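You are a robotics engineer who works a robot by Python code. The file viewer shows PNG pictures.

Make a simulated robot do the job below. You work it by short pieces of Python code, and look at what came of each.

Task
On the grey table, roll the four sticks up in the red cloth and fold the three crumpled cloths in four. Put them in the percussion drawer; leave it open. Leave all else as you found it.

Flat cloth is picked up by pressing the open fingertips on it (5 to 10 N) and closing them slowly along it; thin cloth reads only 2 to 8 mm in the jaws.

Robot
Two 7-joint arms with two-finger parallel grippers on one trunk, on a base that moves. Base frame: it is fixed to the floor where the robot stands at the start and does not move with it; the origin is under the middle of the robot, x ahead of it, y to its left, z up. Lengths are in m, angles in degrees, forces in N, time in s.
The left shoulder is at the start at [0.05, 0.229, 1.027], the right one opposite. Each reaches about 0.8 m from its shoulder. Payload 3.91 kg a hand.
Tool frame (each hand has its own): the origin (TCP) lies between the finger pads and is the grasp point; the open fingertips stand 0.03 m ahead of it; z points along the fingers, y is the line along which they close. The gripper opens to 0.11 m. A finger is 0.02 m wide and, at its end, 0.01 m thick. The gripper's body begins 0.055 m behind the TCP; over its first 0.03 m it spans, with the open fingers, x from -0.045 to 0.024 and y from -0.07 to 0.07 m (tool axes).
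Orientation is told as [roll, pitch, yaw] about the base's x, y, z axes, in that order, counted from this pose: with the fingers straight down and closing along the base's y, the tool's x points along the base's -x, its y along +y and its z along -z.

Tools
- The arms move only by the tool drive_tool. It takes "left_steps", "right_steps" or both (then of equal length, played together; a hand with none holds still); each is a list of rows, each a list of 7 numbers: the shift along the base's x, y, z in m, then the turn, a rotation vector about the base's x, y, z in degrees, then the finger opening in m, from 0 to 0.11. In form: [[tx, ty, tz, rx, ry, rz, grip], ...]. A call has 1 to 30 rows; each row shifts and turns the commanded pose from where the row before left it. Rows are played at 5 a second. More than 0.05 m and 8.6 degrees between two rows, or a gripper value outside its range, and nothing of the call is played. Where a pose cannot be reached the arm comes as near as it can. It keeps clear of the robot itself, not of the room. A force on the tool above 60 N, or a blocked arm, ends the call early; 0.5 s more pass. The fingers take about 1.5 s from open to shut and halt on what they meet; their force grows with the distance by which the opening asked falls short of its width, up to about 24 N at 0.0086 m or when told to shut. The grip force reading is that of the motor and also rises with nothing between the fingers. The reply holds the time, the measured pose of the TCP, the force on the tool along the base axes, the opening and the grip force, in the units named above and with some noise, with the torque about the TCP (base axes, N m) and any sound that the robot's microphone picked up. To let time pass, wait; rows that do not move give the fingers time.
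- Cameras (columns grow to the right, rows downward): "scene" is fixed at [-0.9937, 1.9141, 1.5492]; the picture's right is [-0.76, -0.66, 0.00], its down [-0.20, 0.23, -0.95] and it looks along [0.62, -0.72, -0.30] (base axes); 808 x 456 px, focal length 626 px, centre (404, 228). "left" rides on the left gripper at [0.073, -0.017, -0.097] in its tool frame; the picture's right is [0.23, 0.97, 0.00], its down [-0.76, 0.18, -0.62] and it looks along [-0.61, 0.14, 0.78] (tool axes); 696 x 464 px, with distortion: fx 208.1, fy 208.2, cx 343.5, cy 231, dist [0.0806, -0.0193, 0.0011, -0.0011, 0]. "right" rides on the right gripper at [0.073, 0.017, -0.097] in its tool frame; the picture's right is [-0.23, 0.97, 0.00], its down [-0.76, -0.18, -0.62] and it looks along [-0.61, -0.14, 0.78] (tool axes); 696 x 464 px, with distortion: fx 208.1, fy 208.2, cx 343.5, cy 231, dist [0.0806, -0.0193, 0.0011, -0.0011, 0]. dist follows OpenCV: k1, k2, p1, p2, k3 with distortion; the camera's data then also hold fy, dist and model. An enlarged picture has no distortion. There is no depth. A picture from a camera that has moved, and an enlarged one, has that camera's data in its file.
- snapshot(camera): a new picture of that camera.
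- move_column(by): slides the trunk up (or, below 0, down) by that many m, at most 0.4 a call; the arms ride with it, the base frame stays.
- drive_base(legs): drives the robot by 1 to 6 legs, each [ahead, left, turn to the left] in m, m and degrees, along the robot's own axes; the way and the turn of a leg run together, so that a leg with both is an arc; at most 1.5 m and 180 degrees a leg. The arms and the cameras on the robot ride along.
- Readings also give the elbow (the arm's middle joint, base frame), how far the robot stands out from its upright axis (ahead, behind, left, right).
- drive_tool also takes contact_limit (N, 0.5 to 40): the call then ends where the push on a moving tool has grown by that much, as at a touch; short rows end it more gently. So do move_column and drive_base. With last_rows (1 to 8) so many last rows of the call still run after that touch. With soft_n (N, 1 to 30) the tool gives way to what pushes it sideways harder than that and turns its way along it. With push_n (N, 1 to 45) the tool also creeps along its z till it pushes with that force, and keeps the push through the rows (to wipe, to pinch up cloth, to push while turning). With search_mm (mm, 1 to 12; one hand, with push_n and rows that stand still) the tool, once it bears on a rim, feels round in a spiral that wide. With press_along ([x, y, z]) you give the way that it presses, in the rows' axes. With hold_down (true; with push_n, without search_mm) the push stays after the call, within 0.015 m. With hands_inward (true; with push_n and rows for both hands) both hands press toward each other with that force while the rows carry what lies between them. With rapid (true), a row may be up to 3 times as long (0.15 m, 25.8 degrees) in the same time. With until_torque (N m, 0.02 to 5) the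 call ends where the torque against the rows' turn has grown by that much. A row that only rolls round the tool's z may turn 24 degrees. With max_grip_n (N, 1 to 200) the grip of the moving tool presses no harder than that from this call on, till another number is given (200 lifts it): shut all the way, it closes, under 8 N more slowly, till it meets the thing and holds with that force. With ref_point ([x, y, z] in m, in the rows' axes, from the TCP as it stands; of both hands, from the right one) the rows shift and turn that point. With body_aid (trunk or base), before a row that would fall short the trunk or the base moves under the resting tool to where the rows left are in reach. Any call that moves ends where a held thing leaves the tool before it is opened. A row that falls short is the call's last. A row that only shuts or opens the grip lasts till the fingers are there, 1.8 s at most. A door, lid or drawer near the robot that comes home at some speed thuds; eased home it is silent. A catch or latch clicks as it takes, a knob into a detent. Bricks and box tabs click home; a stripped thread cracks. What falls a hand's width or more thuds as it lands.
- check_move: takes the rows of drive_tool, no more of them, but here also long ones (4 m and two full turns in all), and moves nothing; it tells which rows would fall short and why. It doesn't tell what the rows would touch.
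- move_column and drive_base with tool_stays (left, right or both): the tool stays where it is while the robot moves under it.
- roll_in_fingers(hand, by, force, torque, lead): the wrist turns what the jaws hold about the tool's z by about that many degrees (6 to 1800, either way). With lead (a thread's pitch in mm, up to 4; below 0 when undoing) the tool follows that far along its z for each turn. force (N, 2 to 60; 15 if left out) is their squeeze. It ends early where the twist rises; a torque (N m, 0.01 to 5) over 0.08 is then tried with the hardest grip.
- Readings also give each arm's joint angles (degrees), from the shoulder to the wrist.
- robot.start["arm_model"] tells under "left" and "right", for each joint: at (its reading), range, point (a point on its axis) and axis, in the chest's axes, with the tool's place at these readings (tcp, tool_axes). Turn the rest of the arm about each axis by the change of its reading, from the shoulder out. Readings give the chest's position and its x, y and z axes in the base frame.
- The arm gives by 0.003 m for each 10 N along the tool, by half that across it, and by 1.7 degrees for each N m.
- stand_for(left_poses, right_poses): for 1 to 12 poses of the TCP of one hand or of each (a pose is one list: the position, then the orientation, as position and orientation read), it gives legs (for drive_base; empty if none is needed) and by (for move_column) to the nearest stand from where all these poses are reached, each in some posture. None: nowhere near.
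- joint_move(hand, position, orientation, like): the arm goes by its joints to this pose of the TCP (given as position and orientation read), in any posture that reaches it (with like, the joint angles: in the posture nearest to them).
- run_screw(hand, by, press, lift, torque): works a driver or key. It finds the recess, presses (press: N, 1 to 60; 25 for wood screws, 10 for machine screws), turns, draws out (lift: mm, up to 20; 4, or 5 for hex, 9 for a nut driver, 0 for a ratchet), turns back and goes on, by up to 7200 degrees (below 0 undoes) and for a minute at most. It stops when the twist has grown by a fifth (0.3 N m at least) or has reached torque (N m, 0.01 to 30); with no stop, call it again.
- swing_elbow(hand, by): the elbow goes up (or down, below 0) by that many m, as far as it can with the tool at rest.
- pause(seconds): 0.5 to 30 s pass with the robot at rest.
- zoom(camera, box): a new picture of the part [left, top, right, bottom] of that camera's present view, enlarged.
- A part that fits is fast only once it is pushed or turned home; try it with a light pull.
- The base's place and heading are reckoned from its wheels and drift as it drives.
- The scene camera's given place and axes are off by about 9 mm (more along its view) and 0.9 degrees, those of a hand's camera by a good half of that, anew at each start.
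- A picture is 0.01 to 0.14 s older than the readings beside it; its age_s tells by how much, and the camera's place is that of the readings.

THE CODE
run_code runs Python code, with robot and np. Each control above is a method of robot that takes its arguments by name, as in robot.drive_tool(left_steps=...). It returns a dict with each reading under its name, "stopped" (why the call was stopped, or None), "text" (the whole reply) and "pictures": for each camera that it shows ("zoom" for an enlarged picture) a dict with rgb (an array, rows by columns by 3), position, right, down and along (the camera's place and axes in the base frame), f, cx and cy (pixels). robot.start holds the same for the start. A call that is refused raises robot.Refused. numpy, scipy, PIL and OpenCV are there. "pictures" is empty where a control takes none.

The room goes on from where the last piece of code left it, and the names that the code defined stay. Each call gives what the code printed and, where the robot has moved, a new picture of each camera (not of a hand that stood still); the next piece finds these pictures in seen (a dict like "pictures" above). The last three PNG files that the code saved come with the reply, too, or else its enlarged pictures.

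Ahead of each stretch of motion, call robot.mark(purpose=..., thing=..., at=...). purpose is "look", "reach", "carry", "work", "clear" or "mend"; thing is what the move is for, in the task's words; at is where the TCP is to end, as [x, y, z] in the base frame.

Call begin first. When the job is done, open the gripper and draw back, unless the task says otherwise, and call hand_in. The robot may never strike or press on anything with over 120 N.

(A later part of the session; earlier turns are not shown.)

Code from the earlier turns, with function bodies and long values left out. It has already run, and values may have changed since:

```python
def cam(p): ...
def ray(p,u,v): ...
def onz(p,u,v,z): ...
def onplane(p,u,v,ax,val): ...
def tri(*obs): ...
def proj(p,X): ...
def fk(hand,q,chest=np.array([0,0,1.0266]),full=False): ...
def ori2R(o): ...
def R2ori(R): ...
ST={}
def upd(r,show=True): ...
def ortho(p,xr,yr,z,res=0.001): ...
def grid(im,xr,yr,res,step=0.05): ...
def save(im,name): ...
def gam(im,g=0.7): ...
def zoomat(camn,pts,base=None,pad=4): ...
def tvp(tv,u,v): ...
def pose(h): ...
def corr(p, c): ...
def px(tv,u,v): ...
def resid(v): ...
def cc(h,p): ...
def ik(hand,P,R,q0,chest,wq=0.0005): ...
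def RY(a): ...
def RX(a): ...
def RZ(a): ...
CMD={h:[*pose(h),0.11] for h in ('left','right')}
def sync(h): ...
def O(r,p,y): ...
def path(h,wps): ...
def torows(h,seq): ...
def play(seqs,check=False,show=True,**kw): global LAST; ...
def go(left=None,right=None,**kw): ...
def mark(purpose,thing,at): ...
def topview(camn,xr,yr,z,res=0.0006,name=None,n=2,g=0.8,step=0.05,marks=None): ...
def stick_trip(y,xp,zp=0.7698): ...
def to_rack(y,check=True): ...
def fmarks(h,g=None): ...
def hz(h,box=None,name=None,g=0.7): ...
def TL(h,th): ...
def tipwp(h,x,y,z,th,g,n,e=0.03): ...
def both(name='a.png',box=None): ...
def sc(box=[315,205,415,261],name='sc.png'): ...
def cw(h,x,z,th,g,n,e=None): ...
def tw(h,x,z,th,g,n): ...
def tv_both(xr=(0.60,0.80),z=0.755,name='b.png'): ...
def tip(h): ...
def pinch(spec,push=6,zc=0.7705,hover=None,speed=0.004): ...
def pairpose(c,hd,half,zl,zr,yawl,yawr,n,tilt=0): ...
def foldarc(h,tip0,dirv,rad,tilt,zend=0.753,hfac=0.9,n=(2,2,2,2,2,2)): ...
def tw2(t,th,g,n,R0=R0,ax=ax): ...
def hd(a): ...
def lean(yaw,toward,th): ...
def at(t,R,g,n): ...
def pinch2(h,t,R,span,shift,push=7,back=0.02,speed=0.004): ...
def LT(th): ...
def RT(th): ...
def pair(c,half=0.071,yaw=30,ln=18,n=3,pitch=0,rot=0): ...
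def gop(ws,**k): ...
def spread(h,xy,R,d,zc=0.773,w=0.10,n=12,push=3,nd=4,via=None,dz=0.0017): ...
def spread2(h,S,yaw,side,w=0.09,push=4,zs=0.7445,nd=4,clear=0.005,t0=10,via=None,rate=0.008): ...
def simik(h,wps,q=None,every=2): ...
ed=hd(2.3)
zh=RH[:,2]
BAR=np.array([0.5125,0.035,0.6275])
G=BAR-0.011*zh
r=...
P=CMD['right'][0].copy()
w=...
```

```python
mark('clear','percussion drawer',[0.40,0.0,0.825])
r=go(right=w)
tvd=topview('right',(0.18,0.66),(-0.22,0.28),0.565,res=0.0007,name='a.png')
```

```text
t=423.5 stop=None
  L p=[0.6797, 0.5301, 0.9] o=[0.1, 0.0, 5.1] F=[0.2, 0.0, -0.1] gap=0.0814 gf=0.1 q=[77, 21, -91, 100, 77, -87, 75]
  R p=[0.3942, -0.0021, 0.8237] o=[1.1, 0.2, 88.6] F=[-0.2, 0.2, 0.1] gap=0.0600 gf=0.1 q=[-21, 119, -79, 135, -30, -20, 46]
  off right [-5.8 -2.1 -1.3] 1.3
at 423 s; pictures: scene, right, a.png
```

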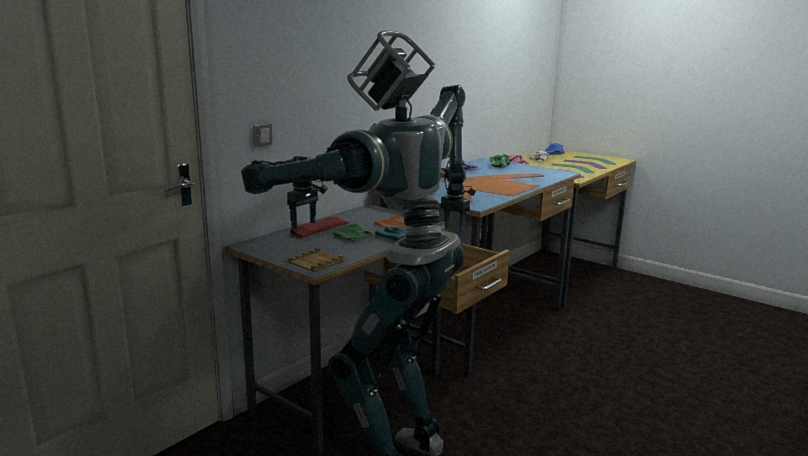

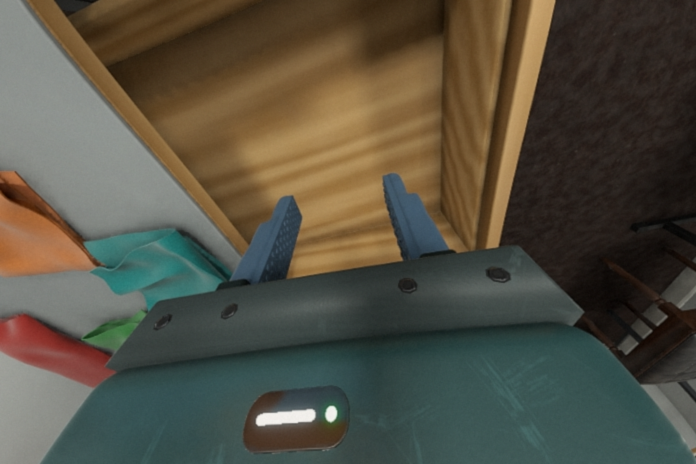

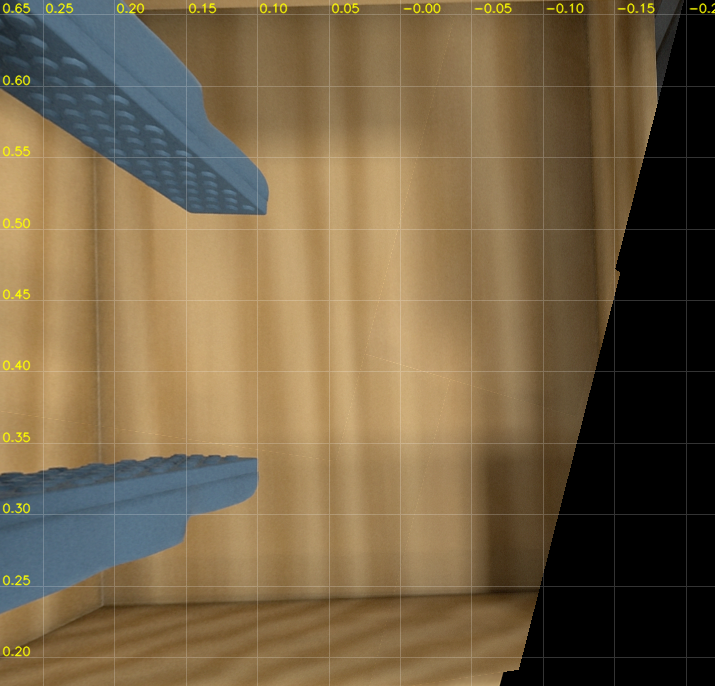

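```python
sync('right')
RRo=O(0,0,92.3)
w=[([0.56,0.03,0.84],RRo,0.075,5),([0.76,0.15,0.85],None,0.09,6),([0.908,0.24,0.835],None,0.104,5)]
q=simik('right',w+[([0.910,0.24,0.7715],None,None,4)]);_=go(right=w+[([0.910,0.24,0.7715],None,None,4)],check=True)
```

```text
2 [0.46  0.005 0.831] [-31. 126. -60. 134. -19. -14.  46.] dq 9 
4 [0.527 0.021 0.838] [-39. 134. -44. 131. -11.  -9.  50.] dq 8 
6 [0.594 0.043 0.842] [-45. 142. -31. 126.  -5.  -2.  55.] dq 6 
8 [0.661 0.083 0.847] [-48. 146. -18. 118. -53.   9. 113.] dq 17 
10 [0.728 0.129 0.85 ] [-53. 146.  -3. 108. -53.  22. 119.] dq 8 
12 [0.795 0.171 0.849] [-62. 146.  13.  93. -53.  34. 121.] dq 8 
13 [0.834 0.195 0.847] [-65. 146.  19.  88. -54.  37. 121.] dq 6 ERR 0.014 2.4
14 [0.87  0.217 0.844] [-65. 146.  22.  86. -55.  37. 122.] dq 3 ERR 0.037 6.4
15 [0.897 0.234 0.84 ] [-65. 146.  23.  85. -55.  35. 122.] dq 1 ERR 0.057 9.4
16 [0.908 0.24  0.835] [-65. 146.  23.  85. -56.  34. 122.] dq 1 ERR 0.066 10.8
17 [0.909 0.24  0.826] [-65. 146.  22.  86. -56.  33. 122.] dq 2 ERR 0.072 11.2
18 [0.909 0.24  0.811] [-65. 146.  21.  87. -56.  30. 123.] dq 2 ERR 0.082 11.9
19 [0.91  0.24  0.793] [-65. 146.  19.  88. -57.  27. 123.] dq 3 ERR 0.094 12.7
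20 [0.91  0.24  0.771] [-65. 146.  18.  90. -57.  25. 124.] dq 3 ERR 0.109 13.4
right rows 20 max step 0.046 0.8
right hand would fall short: row 13, 14, 15, 16, 17, 18, 19, 20 (row 13: joint 1, 2 at its end (1 is at the shoulder); short by 0.016 m and 0.0 degrees; another posture of the arm reaches the last pose; with body_aid the robot looks for a place from which the rows are in reach)
at 423 s; pictures: scene
```

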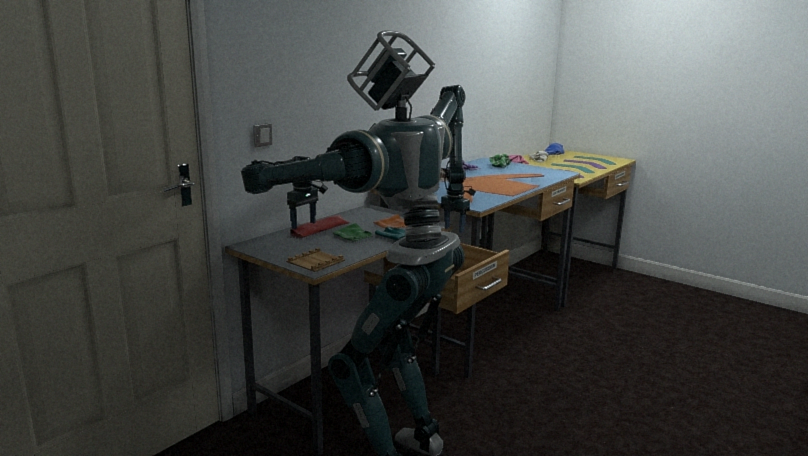

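```python
def ikb(h,P,R,q):
    hdg=ST['robot x, y, heading'][2];c=np.array(ST['chest position']);Rb=RZ(-hdg)
    return ik(h,Rb@(np.array(P)-c)+c,Rb@R,np.array(q,float),c)
def fkb(h,q):
    hdg=ST['robot x, y, heading'][2];c=np.array(ST['chest position']);Rb=RZ(hdg)
    P,T,pts=fk(h,q,c,True);return Rb@(P-c)+c,Rb@T,[Rb@(p-c)+c for p in pts]
q0=np.array(ST['right_joint angles'],float);print(q0,ST['right_elbow'])
for tgt,like in [([0.86,0.22,0.87],[66,20,-80,60,73,-80,-60]),([0.66,0.08,0.87],[45,85,-70,120,70,-65,-50])]:
    q1,e,er=ikb('right',tgt,RRo,like);print(np.round(q1),e)
    for s in np.linspace(0,1,9):
        P,T,pts=fkb('right',q0+(q1-q0)*s);print('  ',np.round(P,3),'z',np.round(T[:,2],2),'elbow',np.round(pts[3],2))
```

```text
[-20.8 119.2 -78.9 135.2 -30.4 -20.   46. ] [0.471, -0.055, 1.3001]
[ 68.  46. -76.  77.  76. -84. -52.] 2.8207929365707334e-07
   [ 0.395 -0.002  0.824] z [-0.02 -0.   -1.  ] elbow [ 0.47 -0.05  1.3 ]
   [ 0.465 -0.025  0.786] z [ 0.19 -0.11 -0.98] elbow [ 0.44 -0.08  1.26]
   [ 0.534 -0.04   0.759] z [ 0.31 -0.22 -0.92] elbow [ 0.43 -0.09  1.22]
   [ 0.599 -0.042  0.74 ] z [ 0.35 -0.32 -0.88] elbow [ 0.43 -0.09  1.17]
   [ 0.661 -0.025  0.73 ] z [ 0.32 -0.37 -0.87] elbow [ 0.45 -0.08  1.12]
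   [0.721 0.012 0.734] z [ 0.25 -0.36 -0.9 ] elbow [ 0.49 -0.06  1.09]
   [0.777 0.068 0.756] z [ 0.17 -0.28 -0.94] elbow [ 0.53 -0.03  1.07]
   [0.826 0.14  0.801] z [ 0.09 -0.15 -0.98] elbow [0.58 0.   1.07]
   [0.86 0.22 0.87] z [-0. -0. -1.] elbow [0.62 0.04 1.09]
[ 45.  91. -70. 120.  78. -69. -50.] 5.6468153504770166e-08
   [ 0.395 -0.002  0.824] z [-0.02 -0.   -1.  ] elbow [ 0.47 -0.05  1.3 ]
   [ 0.449 -0.012  0.811] z [ 0.13 -0.09 -0.99] elbow [ 0.45 -0.07  1.29]
   [ 0.496 -0.021  0.806] z [ 0.22 -0.17 -0.96] elbow [ 0.44 -0.08  1.28]
   [ 0.536 -0.026  0.805] z [ 0.26 -0.25 -0.93] elbow [ 0.42 -0.08  1.26]
   [ 0.569 -0.024  0.808] z [ 0.24 -0.29 -0.93] elbow [ 0.42 -0.09  1.24]
   [ 0.596 -0.012  0.814] z [ 0.2  -0.29 -0.94] elbow [ 0.42 -0.09  1.22]
   [0.621 0.009 0.825] z [ 0.14 -0.24 -0.96] elbow [ 0.42 -0.09  1.2 ]
   [0.642 0.041 0.842] z [ 0.07 -0.14 -0.99] elbow [ 0.43 -0.09  1.19]
   [0.66 0.08 0.87] z [-0. -0. -1.] elbow [ 0.44 -0.09  1.17]
at 423 s; pictures: none, as the robot has not moved
```

```python
mark('reach','roll of sticks in the red cloth',[0.91,0.24,0.772])
tgt=[0.67,0.07,0.905]
q1,e,er=ikb('right',tgt,RRo,[50,82,-72,120,78,-72,-50]);print(np.round(q1))
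print(min(fkb('right',q0+(q1-q0)*s)[0][2] for s in np.linspace(0,1,21)))
r=robot.joint_move(hand='right',position=tgt,orientation=[0,0,92.3],like=[float(x) for x in q1]);upd(r);sync('right')
w=[([0.80,0.17,0.875],RRo,0.085,4),([0.908,0.24,0.835],None,0.104,4)]
rr=go(right=w+[([0.910,0.24,0.7715],None,None,4)],check=True)
if 'every row' in rr['text']:
    r=go(right=w)
    tvr=topview('right',(0.82,1.02),(0.06,0.42),0.752,res=0.0004,name='a.png',marks=fmarks('right'))
    _=sc([275,195,365,250],'c.png')
```

```text
[ 52.  93. -70. 120.  83. -74. -54.]
0.8109919923356878
t=426.6 stop=None
  L p=[0.6799, 0.5303, 0.8998] o=[0.1, 0.1, 5.1] F=[0.2, 0.1, -0.2] gap=0.0814 gf=0.0 q=[77, 21, -91, 100, 77, -87, 75]
  R p=[0.6703, 0.0701, 0.9052] o=[-0.1, -0.2, 92.5] F=[0.0, 0.3, -0.2] gap=0.0600 gf=0.0 q=[45, 93, -63, 120, 83, -73, -54]
right rows 12 max step 0.045 0.1
every row is in reach
t=428.7 stop=None
  L p=[0.6799, 0.5301, 0.8999] o=[0.2, 0.0, 5.1] F=[0.1, 0.4, -0.2] gap=0.0814 gf=0.1 q=[77, 21, -91, 100, 77, -87, 75]
  R p=[0.9077, 0.2401, 0.8354] o=[0.2, 0.1, 92.2] F=[-0.6, 0.2, -0.2] gap=0.1035 gf=0.1 q=[64, 32, -67, 55, 68, -84, -62]
at 429 s; pictures: scene, right, a.png, c.png
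```

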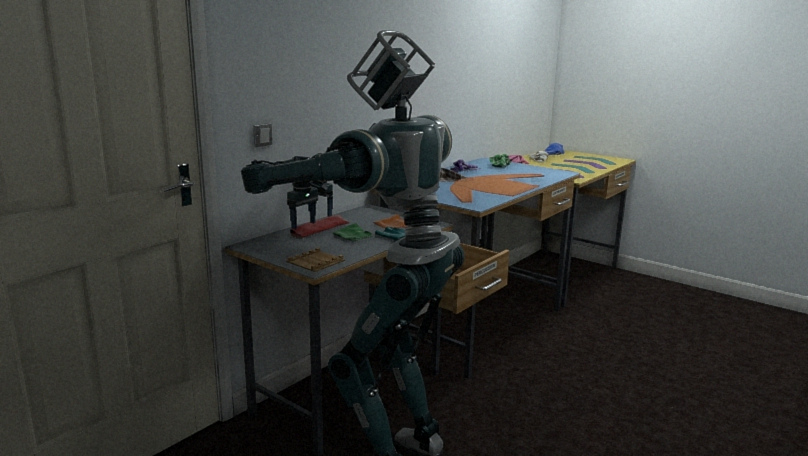

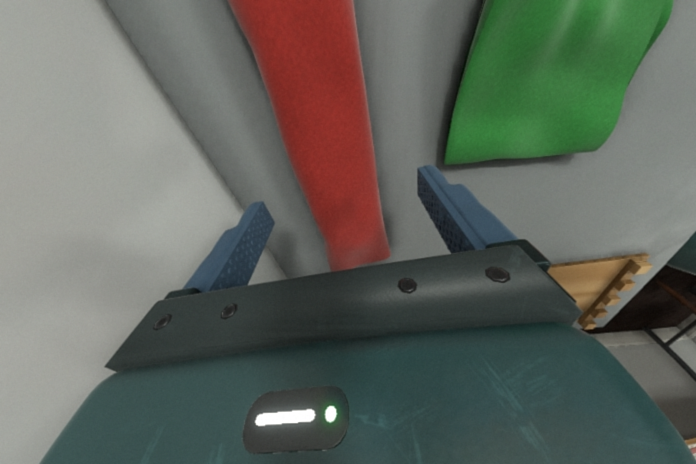

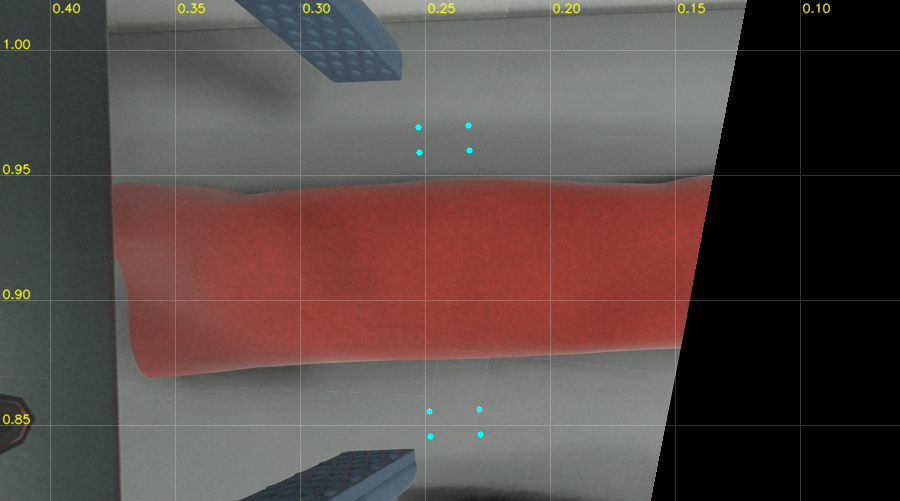

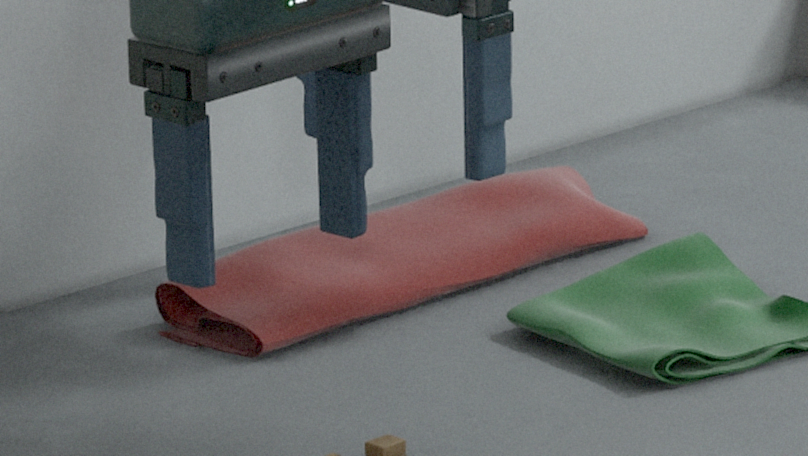

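```python
r=go(right=[([0.9125,0.24,0.79],None,0.098,3),([0.9125,0.24,0.7712],None,0.096,2)])
r=go(right=[(None,None,0.022,1)],max_grip_n=17)
r=go(right=[(None,None,None,2)])
z=hz('right',[180,20,520,270],'b.png')
_=sc([275,195,365,250],'c.png')
```

```text
t=430.2 stop=None
  L p=[0.68, 0.5302, 0.8998] o=[0.1, 0.1, 5.1] F=[0.1, 0.2, -0.3] gap=0.0814 gf=0.1 q=[77, 21, -91, 100, 77, -87, 75]
  R p=[0.9122, 0.2401, 0.7701] o=[0.3, 0.1, 92.3] F=[-0.1, 0.2, -0.1] gap=0.0952 gf=0.0 q=[60, 26, -68, 42, 66, -76, -68]
t=432.8 stop=None
  L p=[0.6799, 0.5302, 0.8998] o=[0.1, 0.1, 5.1] F=[0.1, 0.2, -0.2] gap=0.0814 gf=0.0 q=[77, 21, -91, 100, 77, -87, 75]
  R p=[0.9116, 0.2404, 0.7716] o=[0.1, 0.3, 92.2] F=[-0.4, 0.3, 0.6] gap=0.0304 gf=15.5 q=[60, 26, -68, 42, 66, -76, -68]
t=433.3 stop=None
  L p=[0.6799, 0.5303, 0.8998] o=[0.1, 0.1, 5.1] F=[-0.2, 0.3, -0.3] gap=0.0814 gf=0.1 q=[77, 21, -91, 100, 77, -87, 75]
  R p=[0.9116, 0.2404, 0.7716] o=[0.1, 0.3, 92.2] F=[-0.4, 0.4, 0.8] gap=0.0304 gf=15.8 q=[60, 26, -68, 42, 66, -76, -68]
at 433 s; pictures: scene, right, b.png, c.png
```

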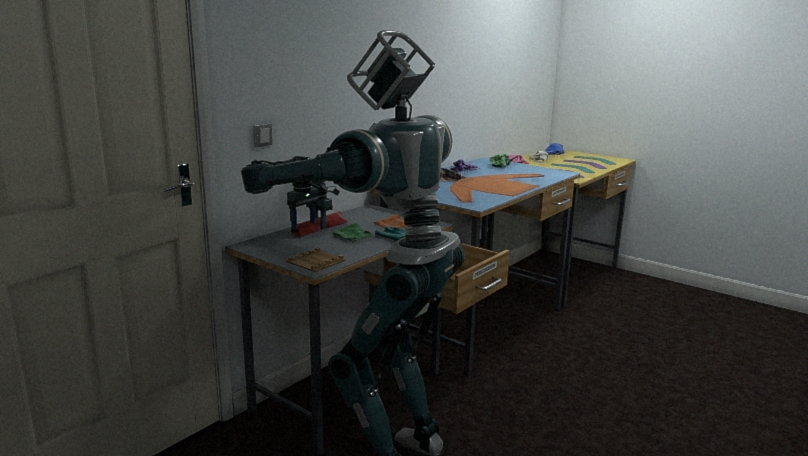

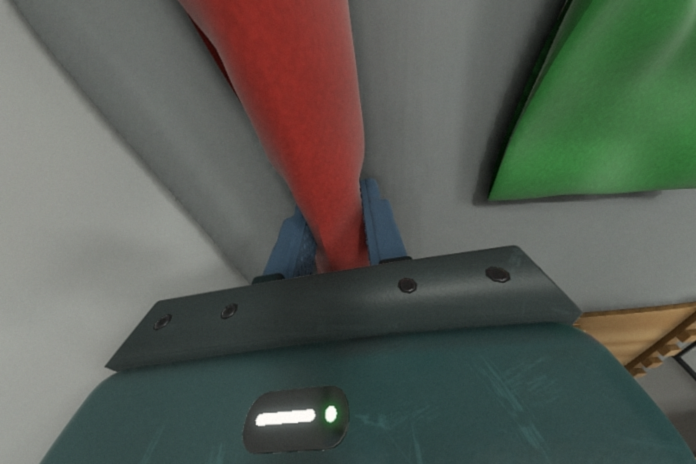

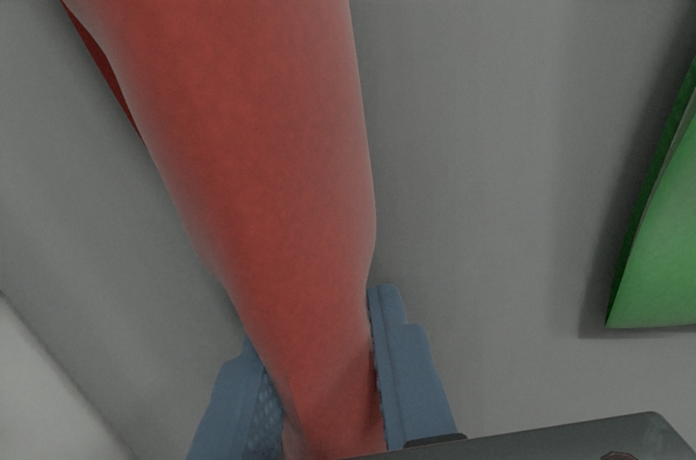

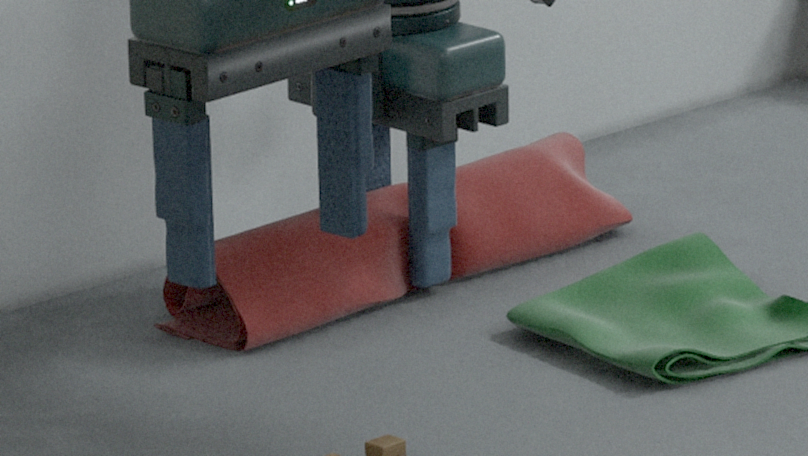

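```python
mark('carry','roll of sticks in the red cloth',[0.30,0.027,0.615])
r=go(right=[([0.911,0.24,0.79],None,None,3),([0.895,0.235,0.88],None,None,6)])
print(ST['right_moment'])
_=sc([275,175,375,250],'c.png')
pL=cc('left',hz('left',[0,100,330,320],'b.png'))
```

```text
t=434.6 stop=stopped in row 5 (right hand): the held thing left the tool; the commanded pose is now the measured one
  L p=[0.6799, 0.5302, 0.8999] o=[0.1, 0.1, 5.1] F=[-0.1, 0.3, -0.3] gap=0.0814 gf=0.1 q=[77, 21, -91, 100, 77, -87, 75]
  R p=[0.9087, 0.2398, 0.8059] o=[-0.1, 0.5, 92.2] F=[-0.4, 0.4, 0.0] gap=0.0215 gf=0.0 q=[63, 31, -70, 51, 68, -80, -64]

[-0.05, -0.06, -0.02]
at 435 s; pictures: scene, right, c.png, b.png
```

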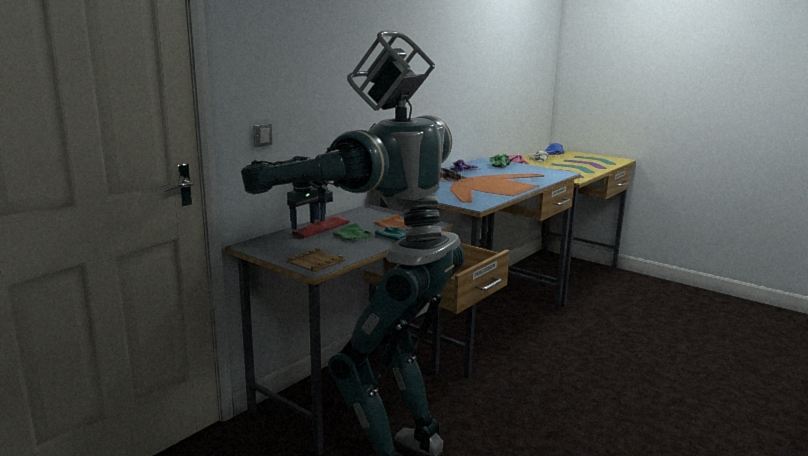

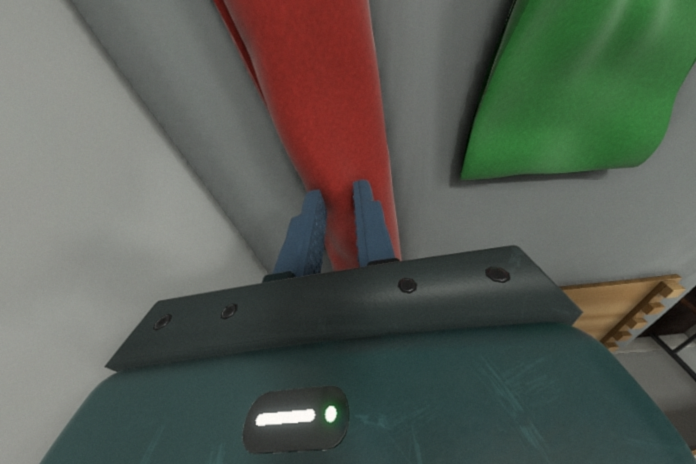

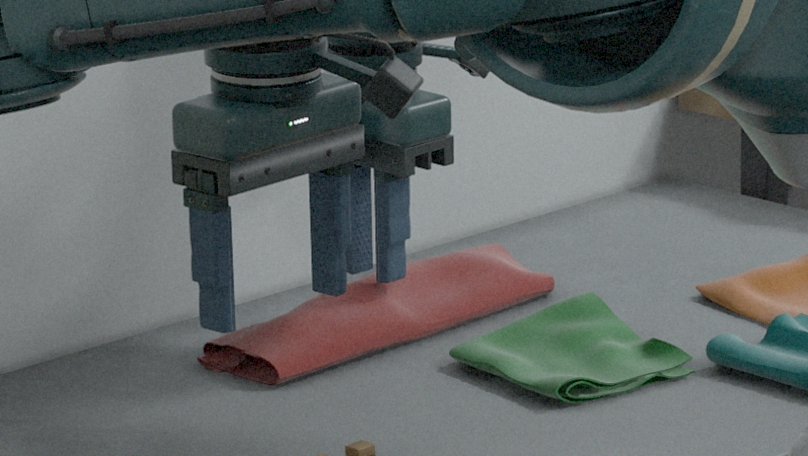

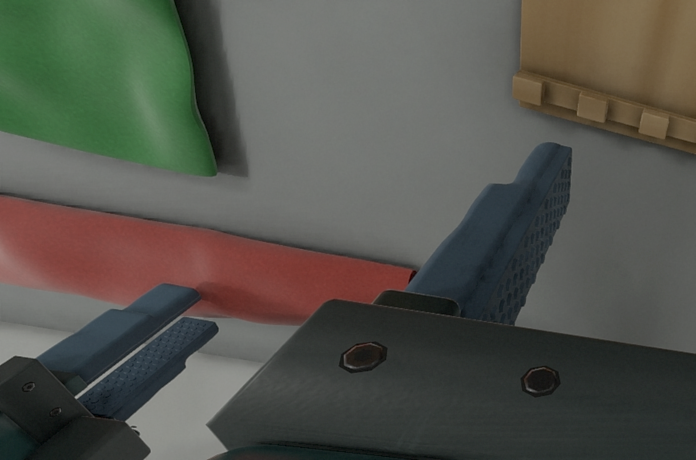

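```python
mark('mend','roll of sticks in the red cloth',[0.91,0.24,0.771])
sync('right')
r=go(right=[([0.910,0.24,0.808],O(0,0,92.3),0.10,5)],max_grip_n=200)
tvr=topview('right',(0.82,1.02),(0.06,0.42),0.75,res=0.0004,name='a.png',marks=fmarks('right'))
_=sc([280,205,330,245],'c.png')
```

```text
t=436.4 stop=None
  L p=[0.6799, 0.5302, 0.8998] o=[0.1, 0.1, 5.1] F=[0.2, 0.3, -0.2] gap=0.0814 gf=0.1 q=[77, 21, -91, 100, 77, -87, 75]
  R p=[0.9097, 0.24, 0.8079] o=[0.3, 0.0, 92.2] F=[-0.4, 0.2, -0.3] gap=0.1005 gf=0.0 q=[63, 30, -69, 50, 68, -80, -64]
at 436 s; pictures: scene, right, a.png, c.png
```

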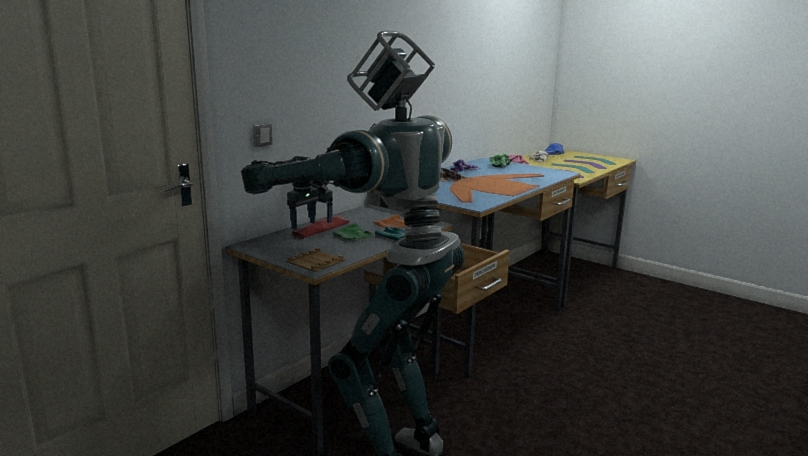

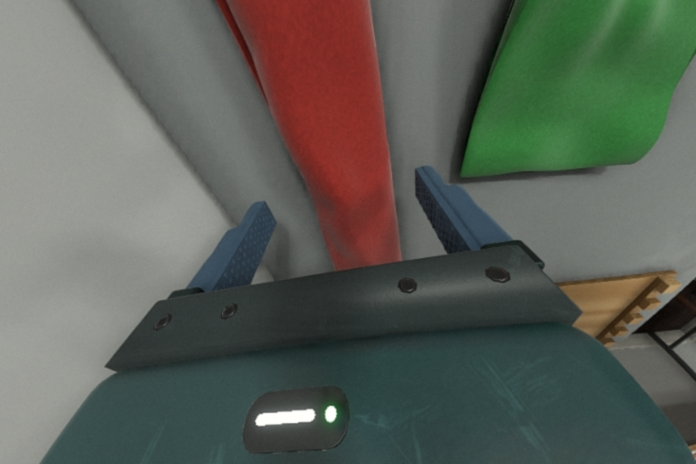

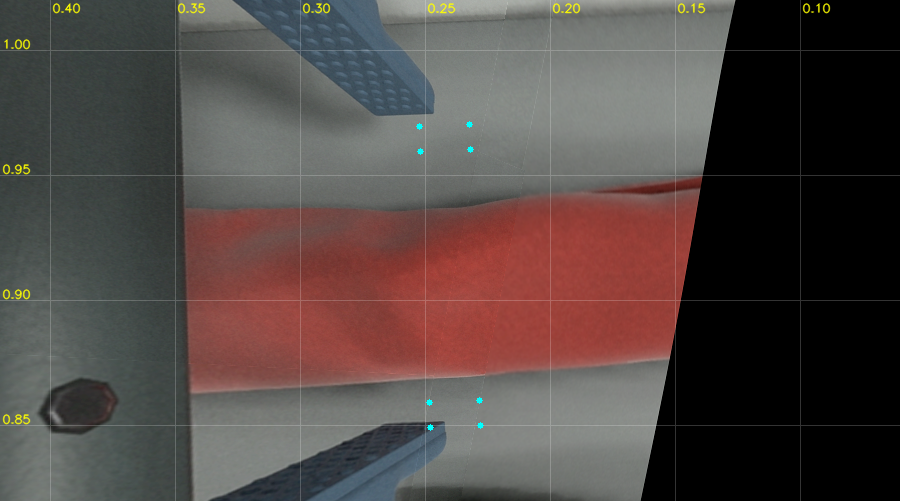

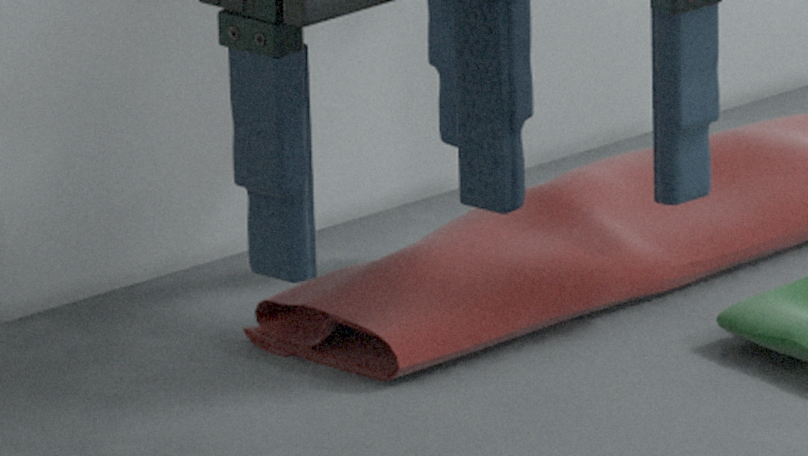

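```python
RRo=O(0,0,93)
r=go(right=[([0.904,0.24,0.79],RRo,0.098,2),([0.9035,0.24,0.7700],None,0.094,2)])
r=go(right=[(None,None,0.0,9),(None,None,0.0,2)])
r=go(right=[([0.9035,0.24,0.785],None,None,5),(None,None,None,4)])
z=hz('right',[180,20,520,270],'b.png')
_=sc([275,195,365,250],'c.png')
```

```text
t=437.5 stop=None
  L p=[0.68, 0.5303, 0.8997] o=[0.1, 0.1, 5.1] F=[0.3, 0.4, -0.2] gap=0.0814 gf=0.0 q=[77, 21, -91, 100, 77, -87, 75]
  R p=[0.9034, 0.2398, 0.7697] o=[0.2, -0.2, 93.0] F=[-0.2, 0.5, -0.2] gap=0.0945 gf=0.1 q=[60, 28, -70, 47, 68, -76, -66]
t=445.9 stop=None
  L p=[0.6799, 0.5303, 0.8998] o=[0.1, 0.1, 5.1] F=[0.2, 0.3, -0.3] gap=0.0814 gf=0.0 q=[77, 21, -91, 100, 77, -87, 75]
  R p=[0.9034, 0.2393, 0.7701] o=[-0.1, 0.2, 92.9] F=[0.0, 0.3, 0.8] gap=0.0321 gf=23.3 q=[60, 29, -70, 47, 67, -76, -66]
t=448.0 stop=None
  L p=[0.68, 0.5302, 0.8997] o=[0.1, 0.1, 5.1] F=[0.2, 0.3, -0.4] gap=0.0814 gf=0.0 q=[77, 21, -91, 100, 77, -87, 75]
  R p=[0.9037, 0.2399, 0.785] o=[-0.1, 0.2, 92.9] F=[-0.4, 0.2, -1.8] gap=0.0319 gf=23.4 q=[61, 30, -69, 50, 67, -78, -65]
at 448 s; pictures: scene, right, b.png, c.png
```

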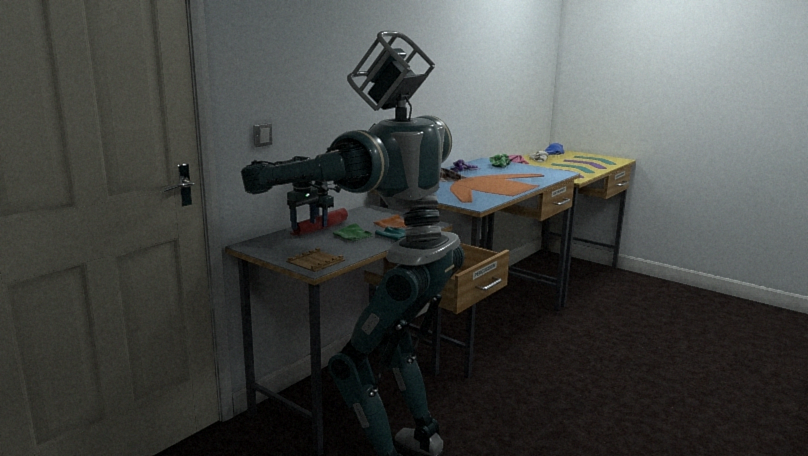

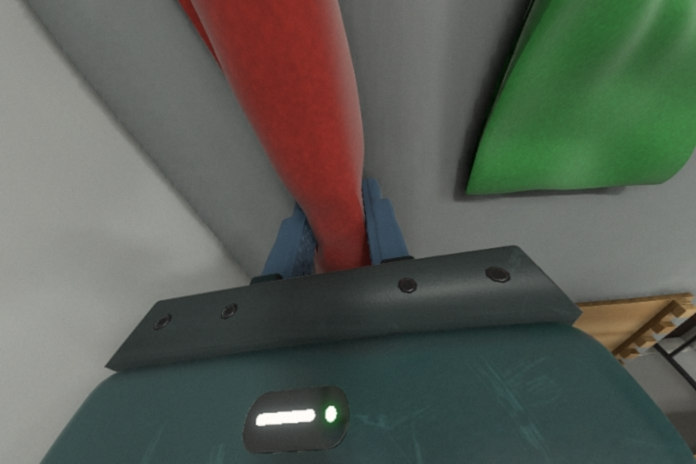

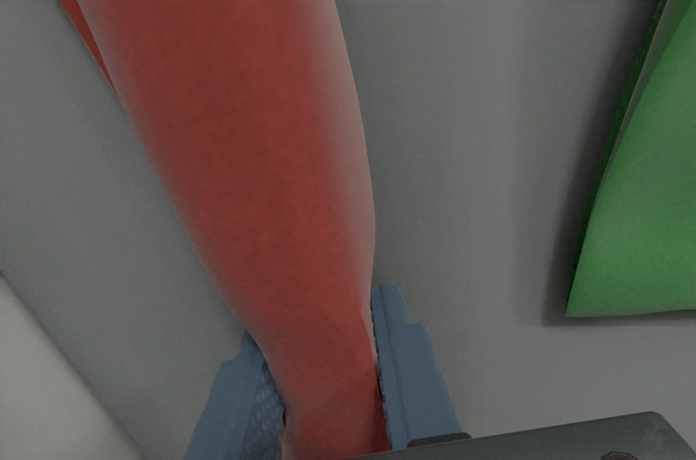

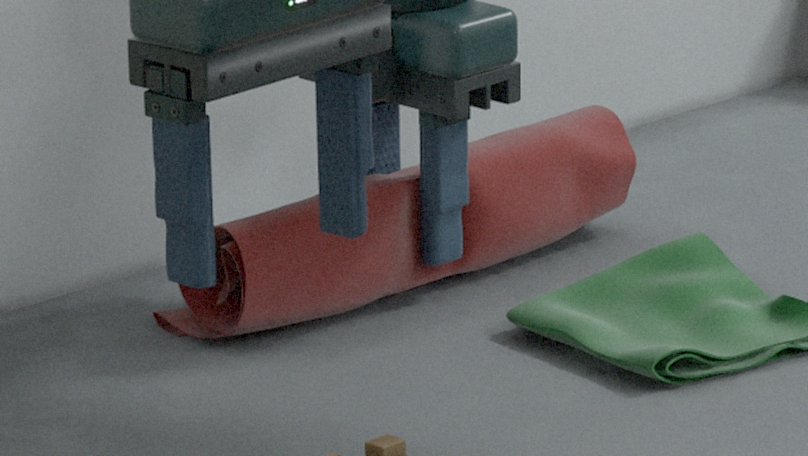

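```python
mark('carry','roll of sticks in the red cloth',[0.30,0.027,0.615])
RRd=O(0,0,92.3)
w1=[([0.897,0.236,0.86],None,None,5),([0.80,0.14,0.885],RRd,None,6),([0.63,0.04,0.878],None,None,8)]
w2=[([0.49,0.034,0.845],None,None,6),([0.44,0.032,0.76],None,None,4),([0.42,0.031,0.69],None,None,3)]
q=simik('right',w1+w2)
rr=go(right=[(a,b,c,max(1,n-1)) for a,b,c,n in w1+w2],check=True)
```

```text
2 [0.902 0.239 0.823] [ 63.  33. -68.  57.  68. -82. -62.] dq 3 
4 [0.899 0.237 0.851] [ 64.  36. -68.  61.  69. -86. -60.] dq 2 
6 [0.891 0.23  0.866] [ 65.  39. -67.  66.  70. -88. -59.] dq 3 
8 [0.86  0.197 0.877] [ 62.  48. -66.  77.  72. -89. -56.] dq 6 
10 [0.82  0.157 0.884] [ 59.  59. -65.  89.  74. -88. -55.] dq 6 
12 [0.781 0.125 0.885] [ 55.  68. -64.  98.  77. -85. -54.] dq 5 
14 [0.741 0.093 0.884] [ 51.  78. -65. 106.  79. -80. -55.] dq 5 
16 [0.697 0.064 0.882] [ 48.  88. -67. 112.  81. -73. -57.] dq 5 
18 [0.652 0.044 0.879] [ 45.  97. -71. 119.  82. -66. -58.] dq 4 
20 [0.606 0.038 0.876] [ 43. 105. -75. 126.  80. -59. -57.] dq 4 
22 [0.555 0.036 0.867] [ 41. 112. -82. 133.  75. -51. -54.] dq 4 
24 [0.508 0.035 0.854] [ 39. 116. -91. 137.  66. -43. -51.] dq 5 
26 [0.475 0.033 0.831] [  39.  116. -101.  137.   54.  -38.  -45.] dq 7 
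28 [0.45  0.032 0.784] [  42.  109. -114.  133.   37.  -33.  -32.] dq 8 
30 [0.432 0.032 0.737] [  46.  100. -125.  126.   22.  -30.  -17.] dq 8 
32 [0.42  0.031 0.69 ] [  44.   89. -131.  118.    6.  -28.    3.] dq 10 
right rows 26 max step 0.038 0.1
every row is in reach
at 448 s; pictures: scene
```

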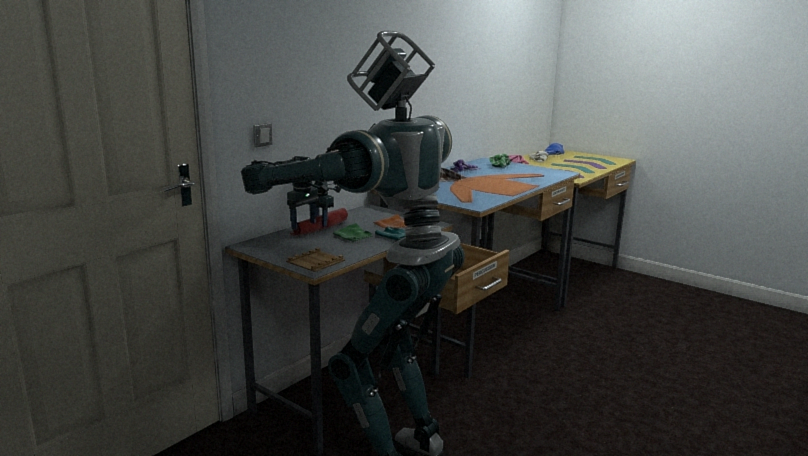

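```python
r=go(right=[([0.895,0.235,0.865],None,None,6)])
pS=sc([275,175,375,250],'c.png')
pL=cc('left',hz('left',[0,130,330,350],'b.png'))
```

```text
t=449.9 stop=None
  L p=[0.68, 0.5302, 0.8997] o=[0.1, 0.1, 5.1] F=[0.3, 0.4, -0.2] gap=0.0814 gf=0.0 q=[77, 21, -91, 100, 77, -87, 75]
  R p=[0.8953, 0.2352, 0.8646] o=[0.0, 0.0, 92.9] F=[-0.4, 0.3, -1.5] gap=0.0183 gf=23.2 q=[65, 37, -66, 64, 69, -88, -59]
at 450 s; pictures: scene, right, c.png, b.png
```

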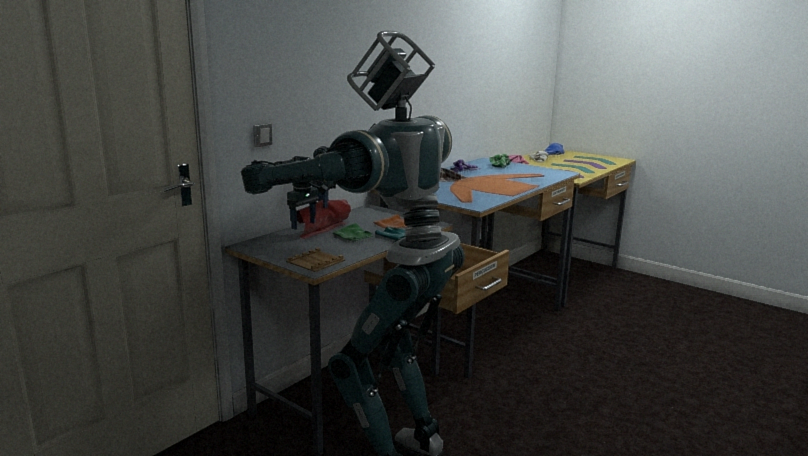

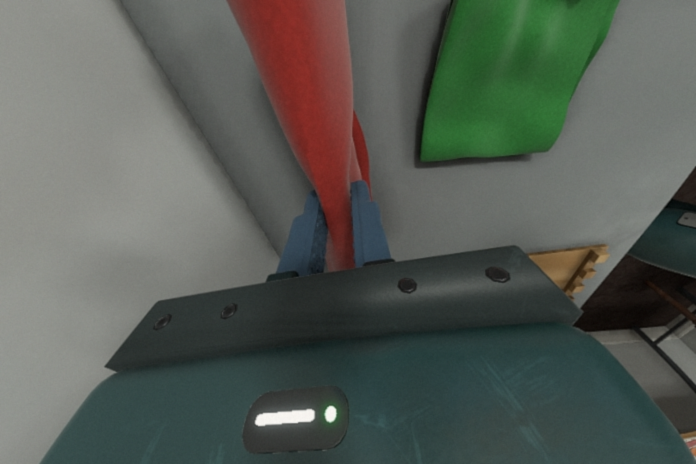

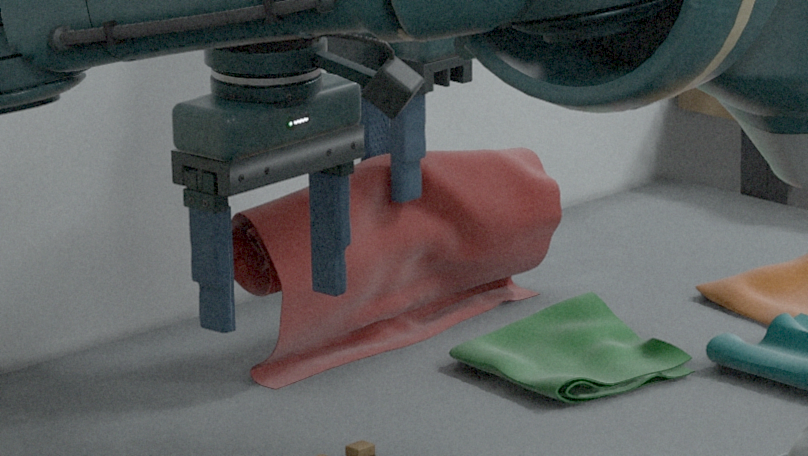

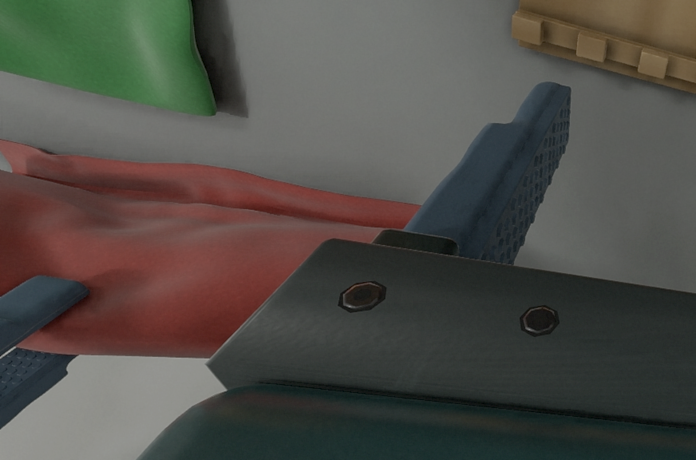

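```python
print(tip('right'))
f=onplane(pS,405,201,0,0.880);print('near fingertip',f)
for nm,uv,x in [('tail L',(272,388),0.865),('tail L2',(252,372),0.885),('tail R',(538,294),0.865),('bundle L',(235,222),0.9),('bundle L low',(255,294),0.9),('bundle R',(561,205),0.885),('bundle R top',(530,150),0.895),('bundle R low',(535,268),0.89)]:
    print(nm,np.round(onplane(pS,*uv,0,x)-f,3))
```

```text
[0.895 0.235 0.835]
near fingertip [0.88   0.2368 0.8307]
tail L [-0.015  0.134 -0.098]
tail L2 [ 0.005  0.134 -0.092]
tail R [-0.015 -0.11  -0.088]
bundle L [0.02  0.132 0.008]
bundle L low [ 0.02   0.117 -0.044]
bundle R [ 0.005 -0.153 -0.035]
bundle R top [ 0.015 -0.132  0.008]
bundle R low [ 0.01  -0.131 -0.078]
at 450 s; pictures: none, as the robot has not moved
```

```python
w1=[([0.86,0.20,0.895],None,None,3),([0.76,0.11,0.90],RRd,None,4),([0.62,0.045,0.898],None,None,5),([0.50,0.039,0.87],None,None,5),([0.475,0.038,0.79],None,None,4),([0.47,0.038,0.74],None,None,3)]
rr=go(right=w1,check=True)
if 'every row' in rr['text']:
    r=go(right=w1)
    _=sc([400,190,520,320],'c.png')
    z=hz('right',[150,0,550,270],'b.png')
```

```text
right rows 24 max step 0.038 0.2
every row is in reach
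t=455.4 stop=None
  L p=[0.68, 0.5302, 0.8998] o=[0.1, 0.1, 5.1] F=[0.3, 0.2, -0.3] gap=0.0814 gf=0.1 q=[77, 21, -91, 100, 77, -87, 75]
  R p=[0.47, 0.0378, 0.7389] o=[0.2, -0.2, 92.4] F=[-0.4, 0.2, -1.5] gap=0.0183 gf=24.0 q=[39, 98, -112, 125, 34, -33, -24]
at 456 s; pictures: scene, right, c.png, b.png
```

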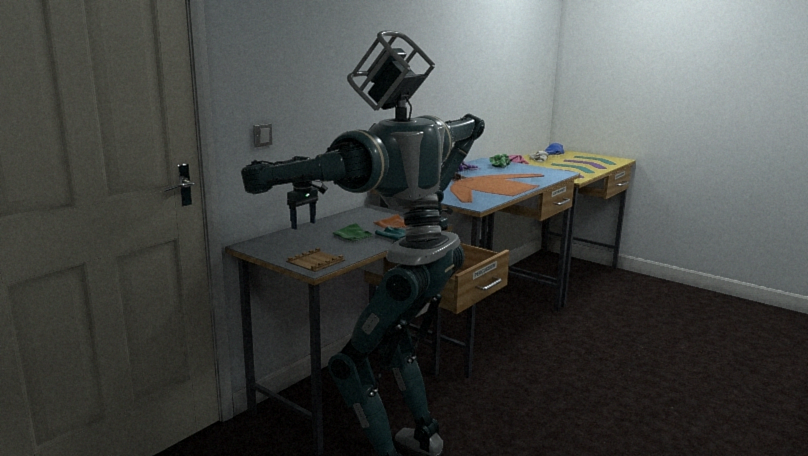

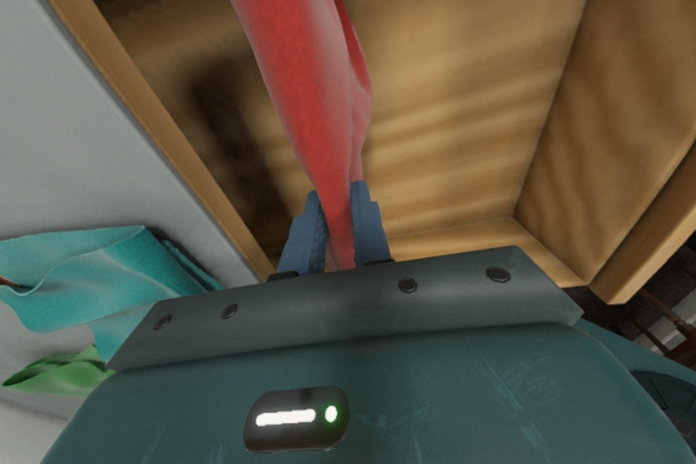

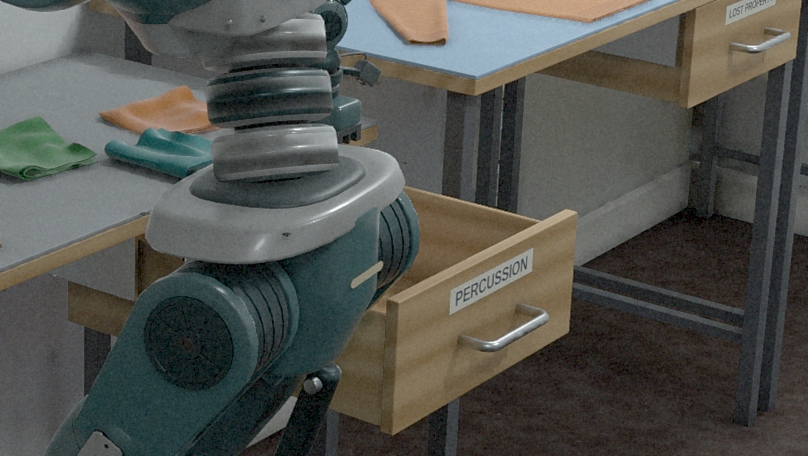

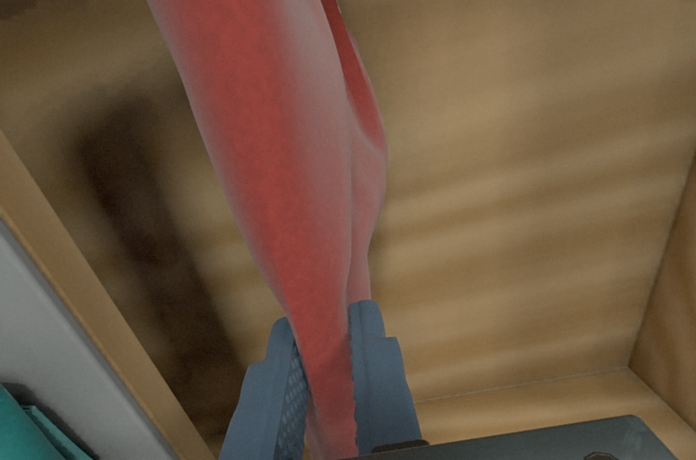

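```python
zc_=cc('right',hz('right',[440,160,660,320],'b.png'))
p0=tvd['cam'];Xa=tvp(tvd,104,606);uv=proj(p0,Xa)[0]
pn=cc('right',robot.snapshot(camera='right')['pictures']['right'])
zz=cc('right',z)
print(tri((p0,*uv),(zz,629,367)))
print(tri((p0,*uv),(pn,514,217)))
for nm,uv2 in [('top inner',(588,285)),('face top inner',(608,303)),('face top outer',(625,303)),('floor front',(585,0)),('left floor',(385,238))]:
    print(nm,[np.round(onz(pn,*uv2,zz_),3) for zz_ in (0.565,0.578,0.68,0.707)])
```

```text
(array([0.2409, 0.197 , 0.5779]), [0.0, 0.0])
(array([0.2418, 0.1945, 0.5803]), [0.0006, 0.0006])
top inner [array([0.042, 0.413, 0.565]), array([0.062, 0.392, 0.578]), array([0.217, 0.223, 0.68 ]), array([0.259, 0.179, 0.707])]
face top inner [array([-0.029,  0.489,  0.565]), array([-0.006,  0.464,  0.578]), array([0.177, 0.267, 0.68 ]), array([0.225, 0.215, 0.707])]
face top outer [array([-0.063,  0.495,  0.565]), array([-0.038,  0.47 ,  0.578]), array([0.157, 0.271, 0.68 ]), array([0.209, 0.218, 0.707])]
floor front [array([ 0.243, -0.026,  0.565]), array([ 0.254, -0.026,  0.578]), array([ 0.333, -0.029,  0.68 ]), array([ 0.354, -0.029,  0.707])]
left floor [array([0.426, 0.213, 0.565]), array([0.427, 0.201, 0.578]), array([0.438, 0.108, 0.68 ]), array([0.441, 0.084, 0.707])]
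at 456 s; pictures: b.png
```

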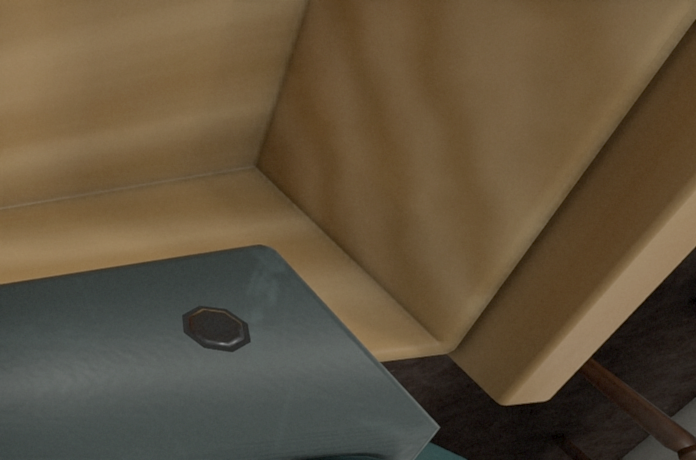

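```python
def dw(x,z,th,g=None,n=3,y=None): return at([x,(0.038-(0.47-x)*0.04) if y is None else y,z],lean(92.3,2.3,th),g,n)
w=[dw(0.455,0.675,3),dw(0.40,0.652,10),dw(0.34,0.638,19),dw(0.30,0.632,24)]
rr=go(right=w+[dw(0.308,0.61,24),dw(0.322,0.594,22)],check=True)
if 'every row' in rr['text']:
    r=go(right=w)
    z=hz('right',[150,0,550,270],'b.png')
```

```text
right rows 18 max step 0.021 3.0
every row is in reach
t=458.9 stop=None
  L p=[0.68, 0.5302, 0.8998] o=[0.1, 0.1, 5.1] F=[0.5, 0.3, -0.4] gap=0.0814 gf=0.1 q=[77, 21, -91, 100, 77, -87, 75]
  R p=[0.3118, 0.0313, 0.6588] o=[24.0, -0.1, 92.6] F=[-0.4, 0.0, -1.6] gap=0.0183 gf=23.3 q=[26, 79, -121, 109, 40, -29, -22]
at 459 s; pictures: scene, right, b.png
```

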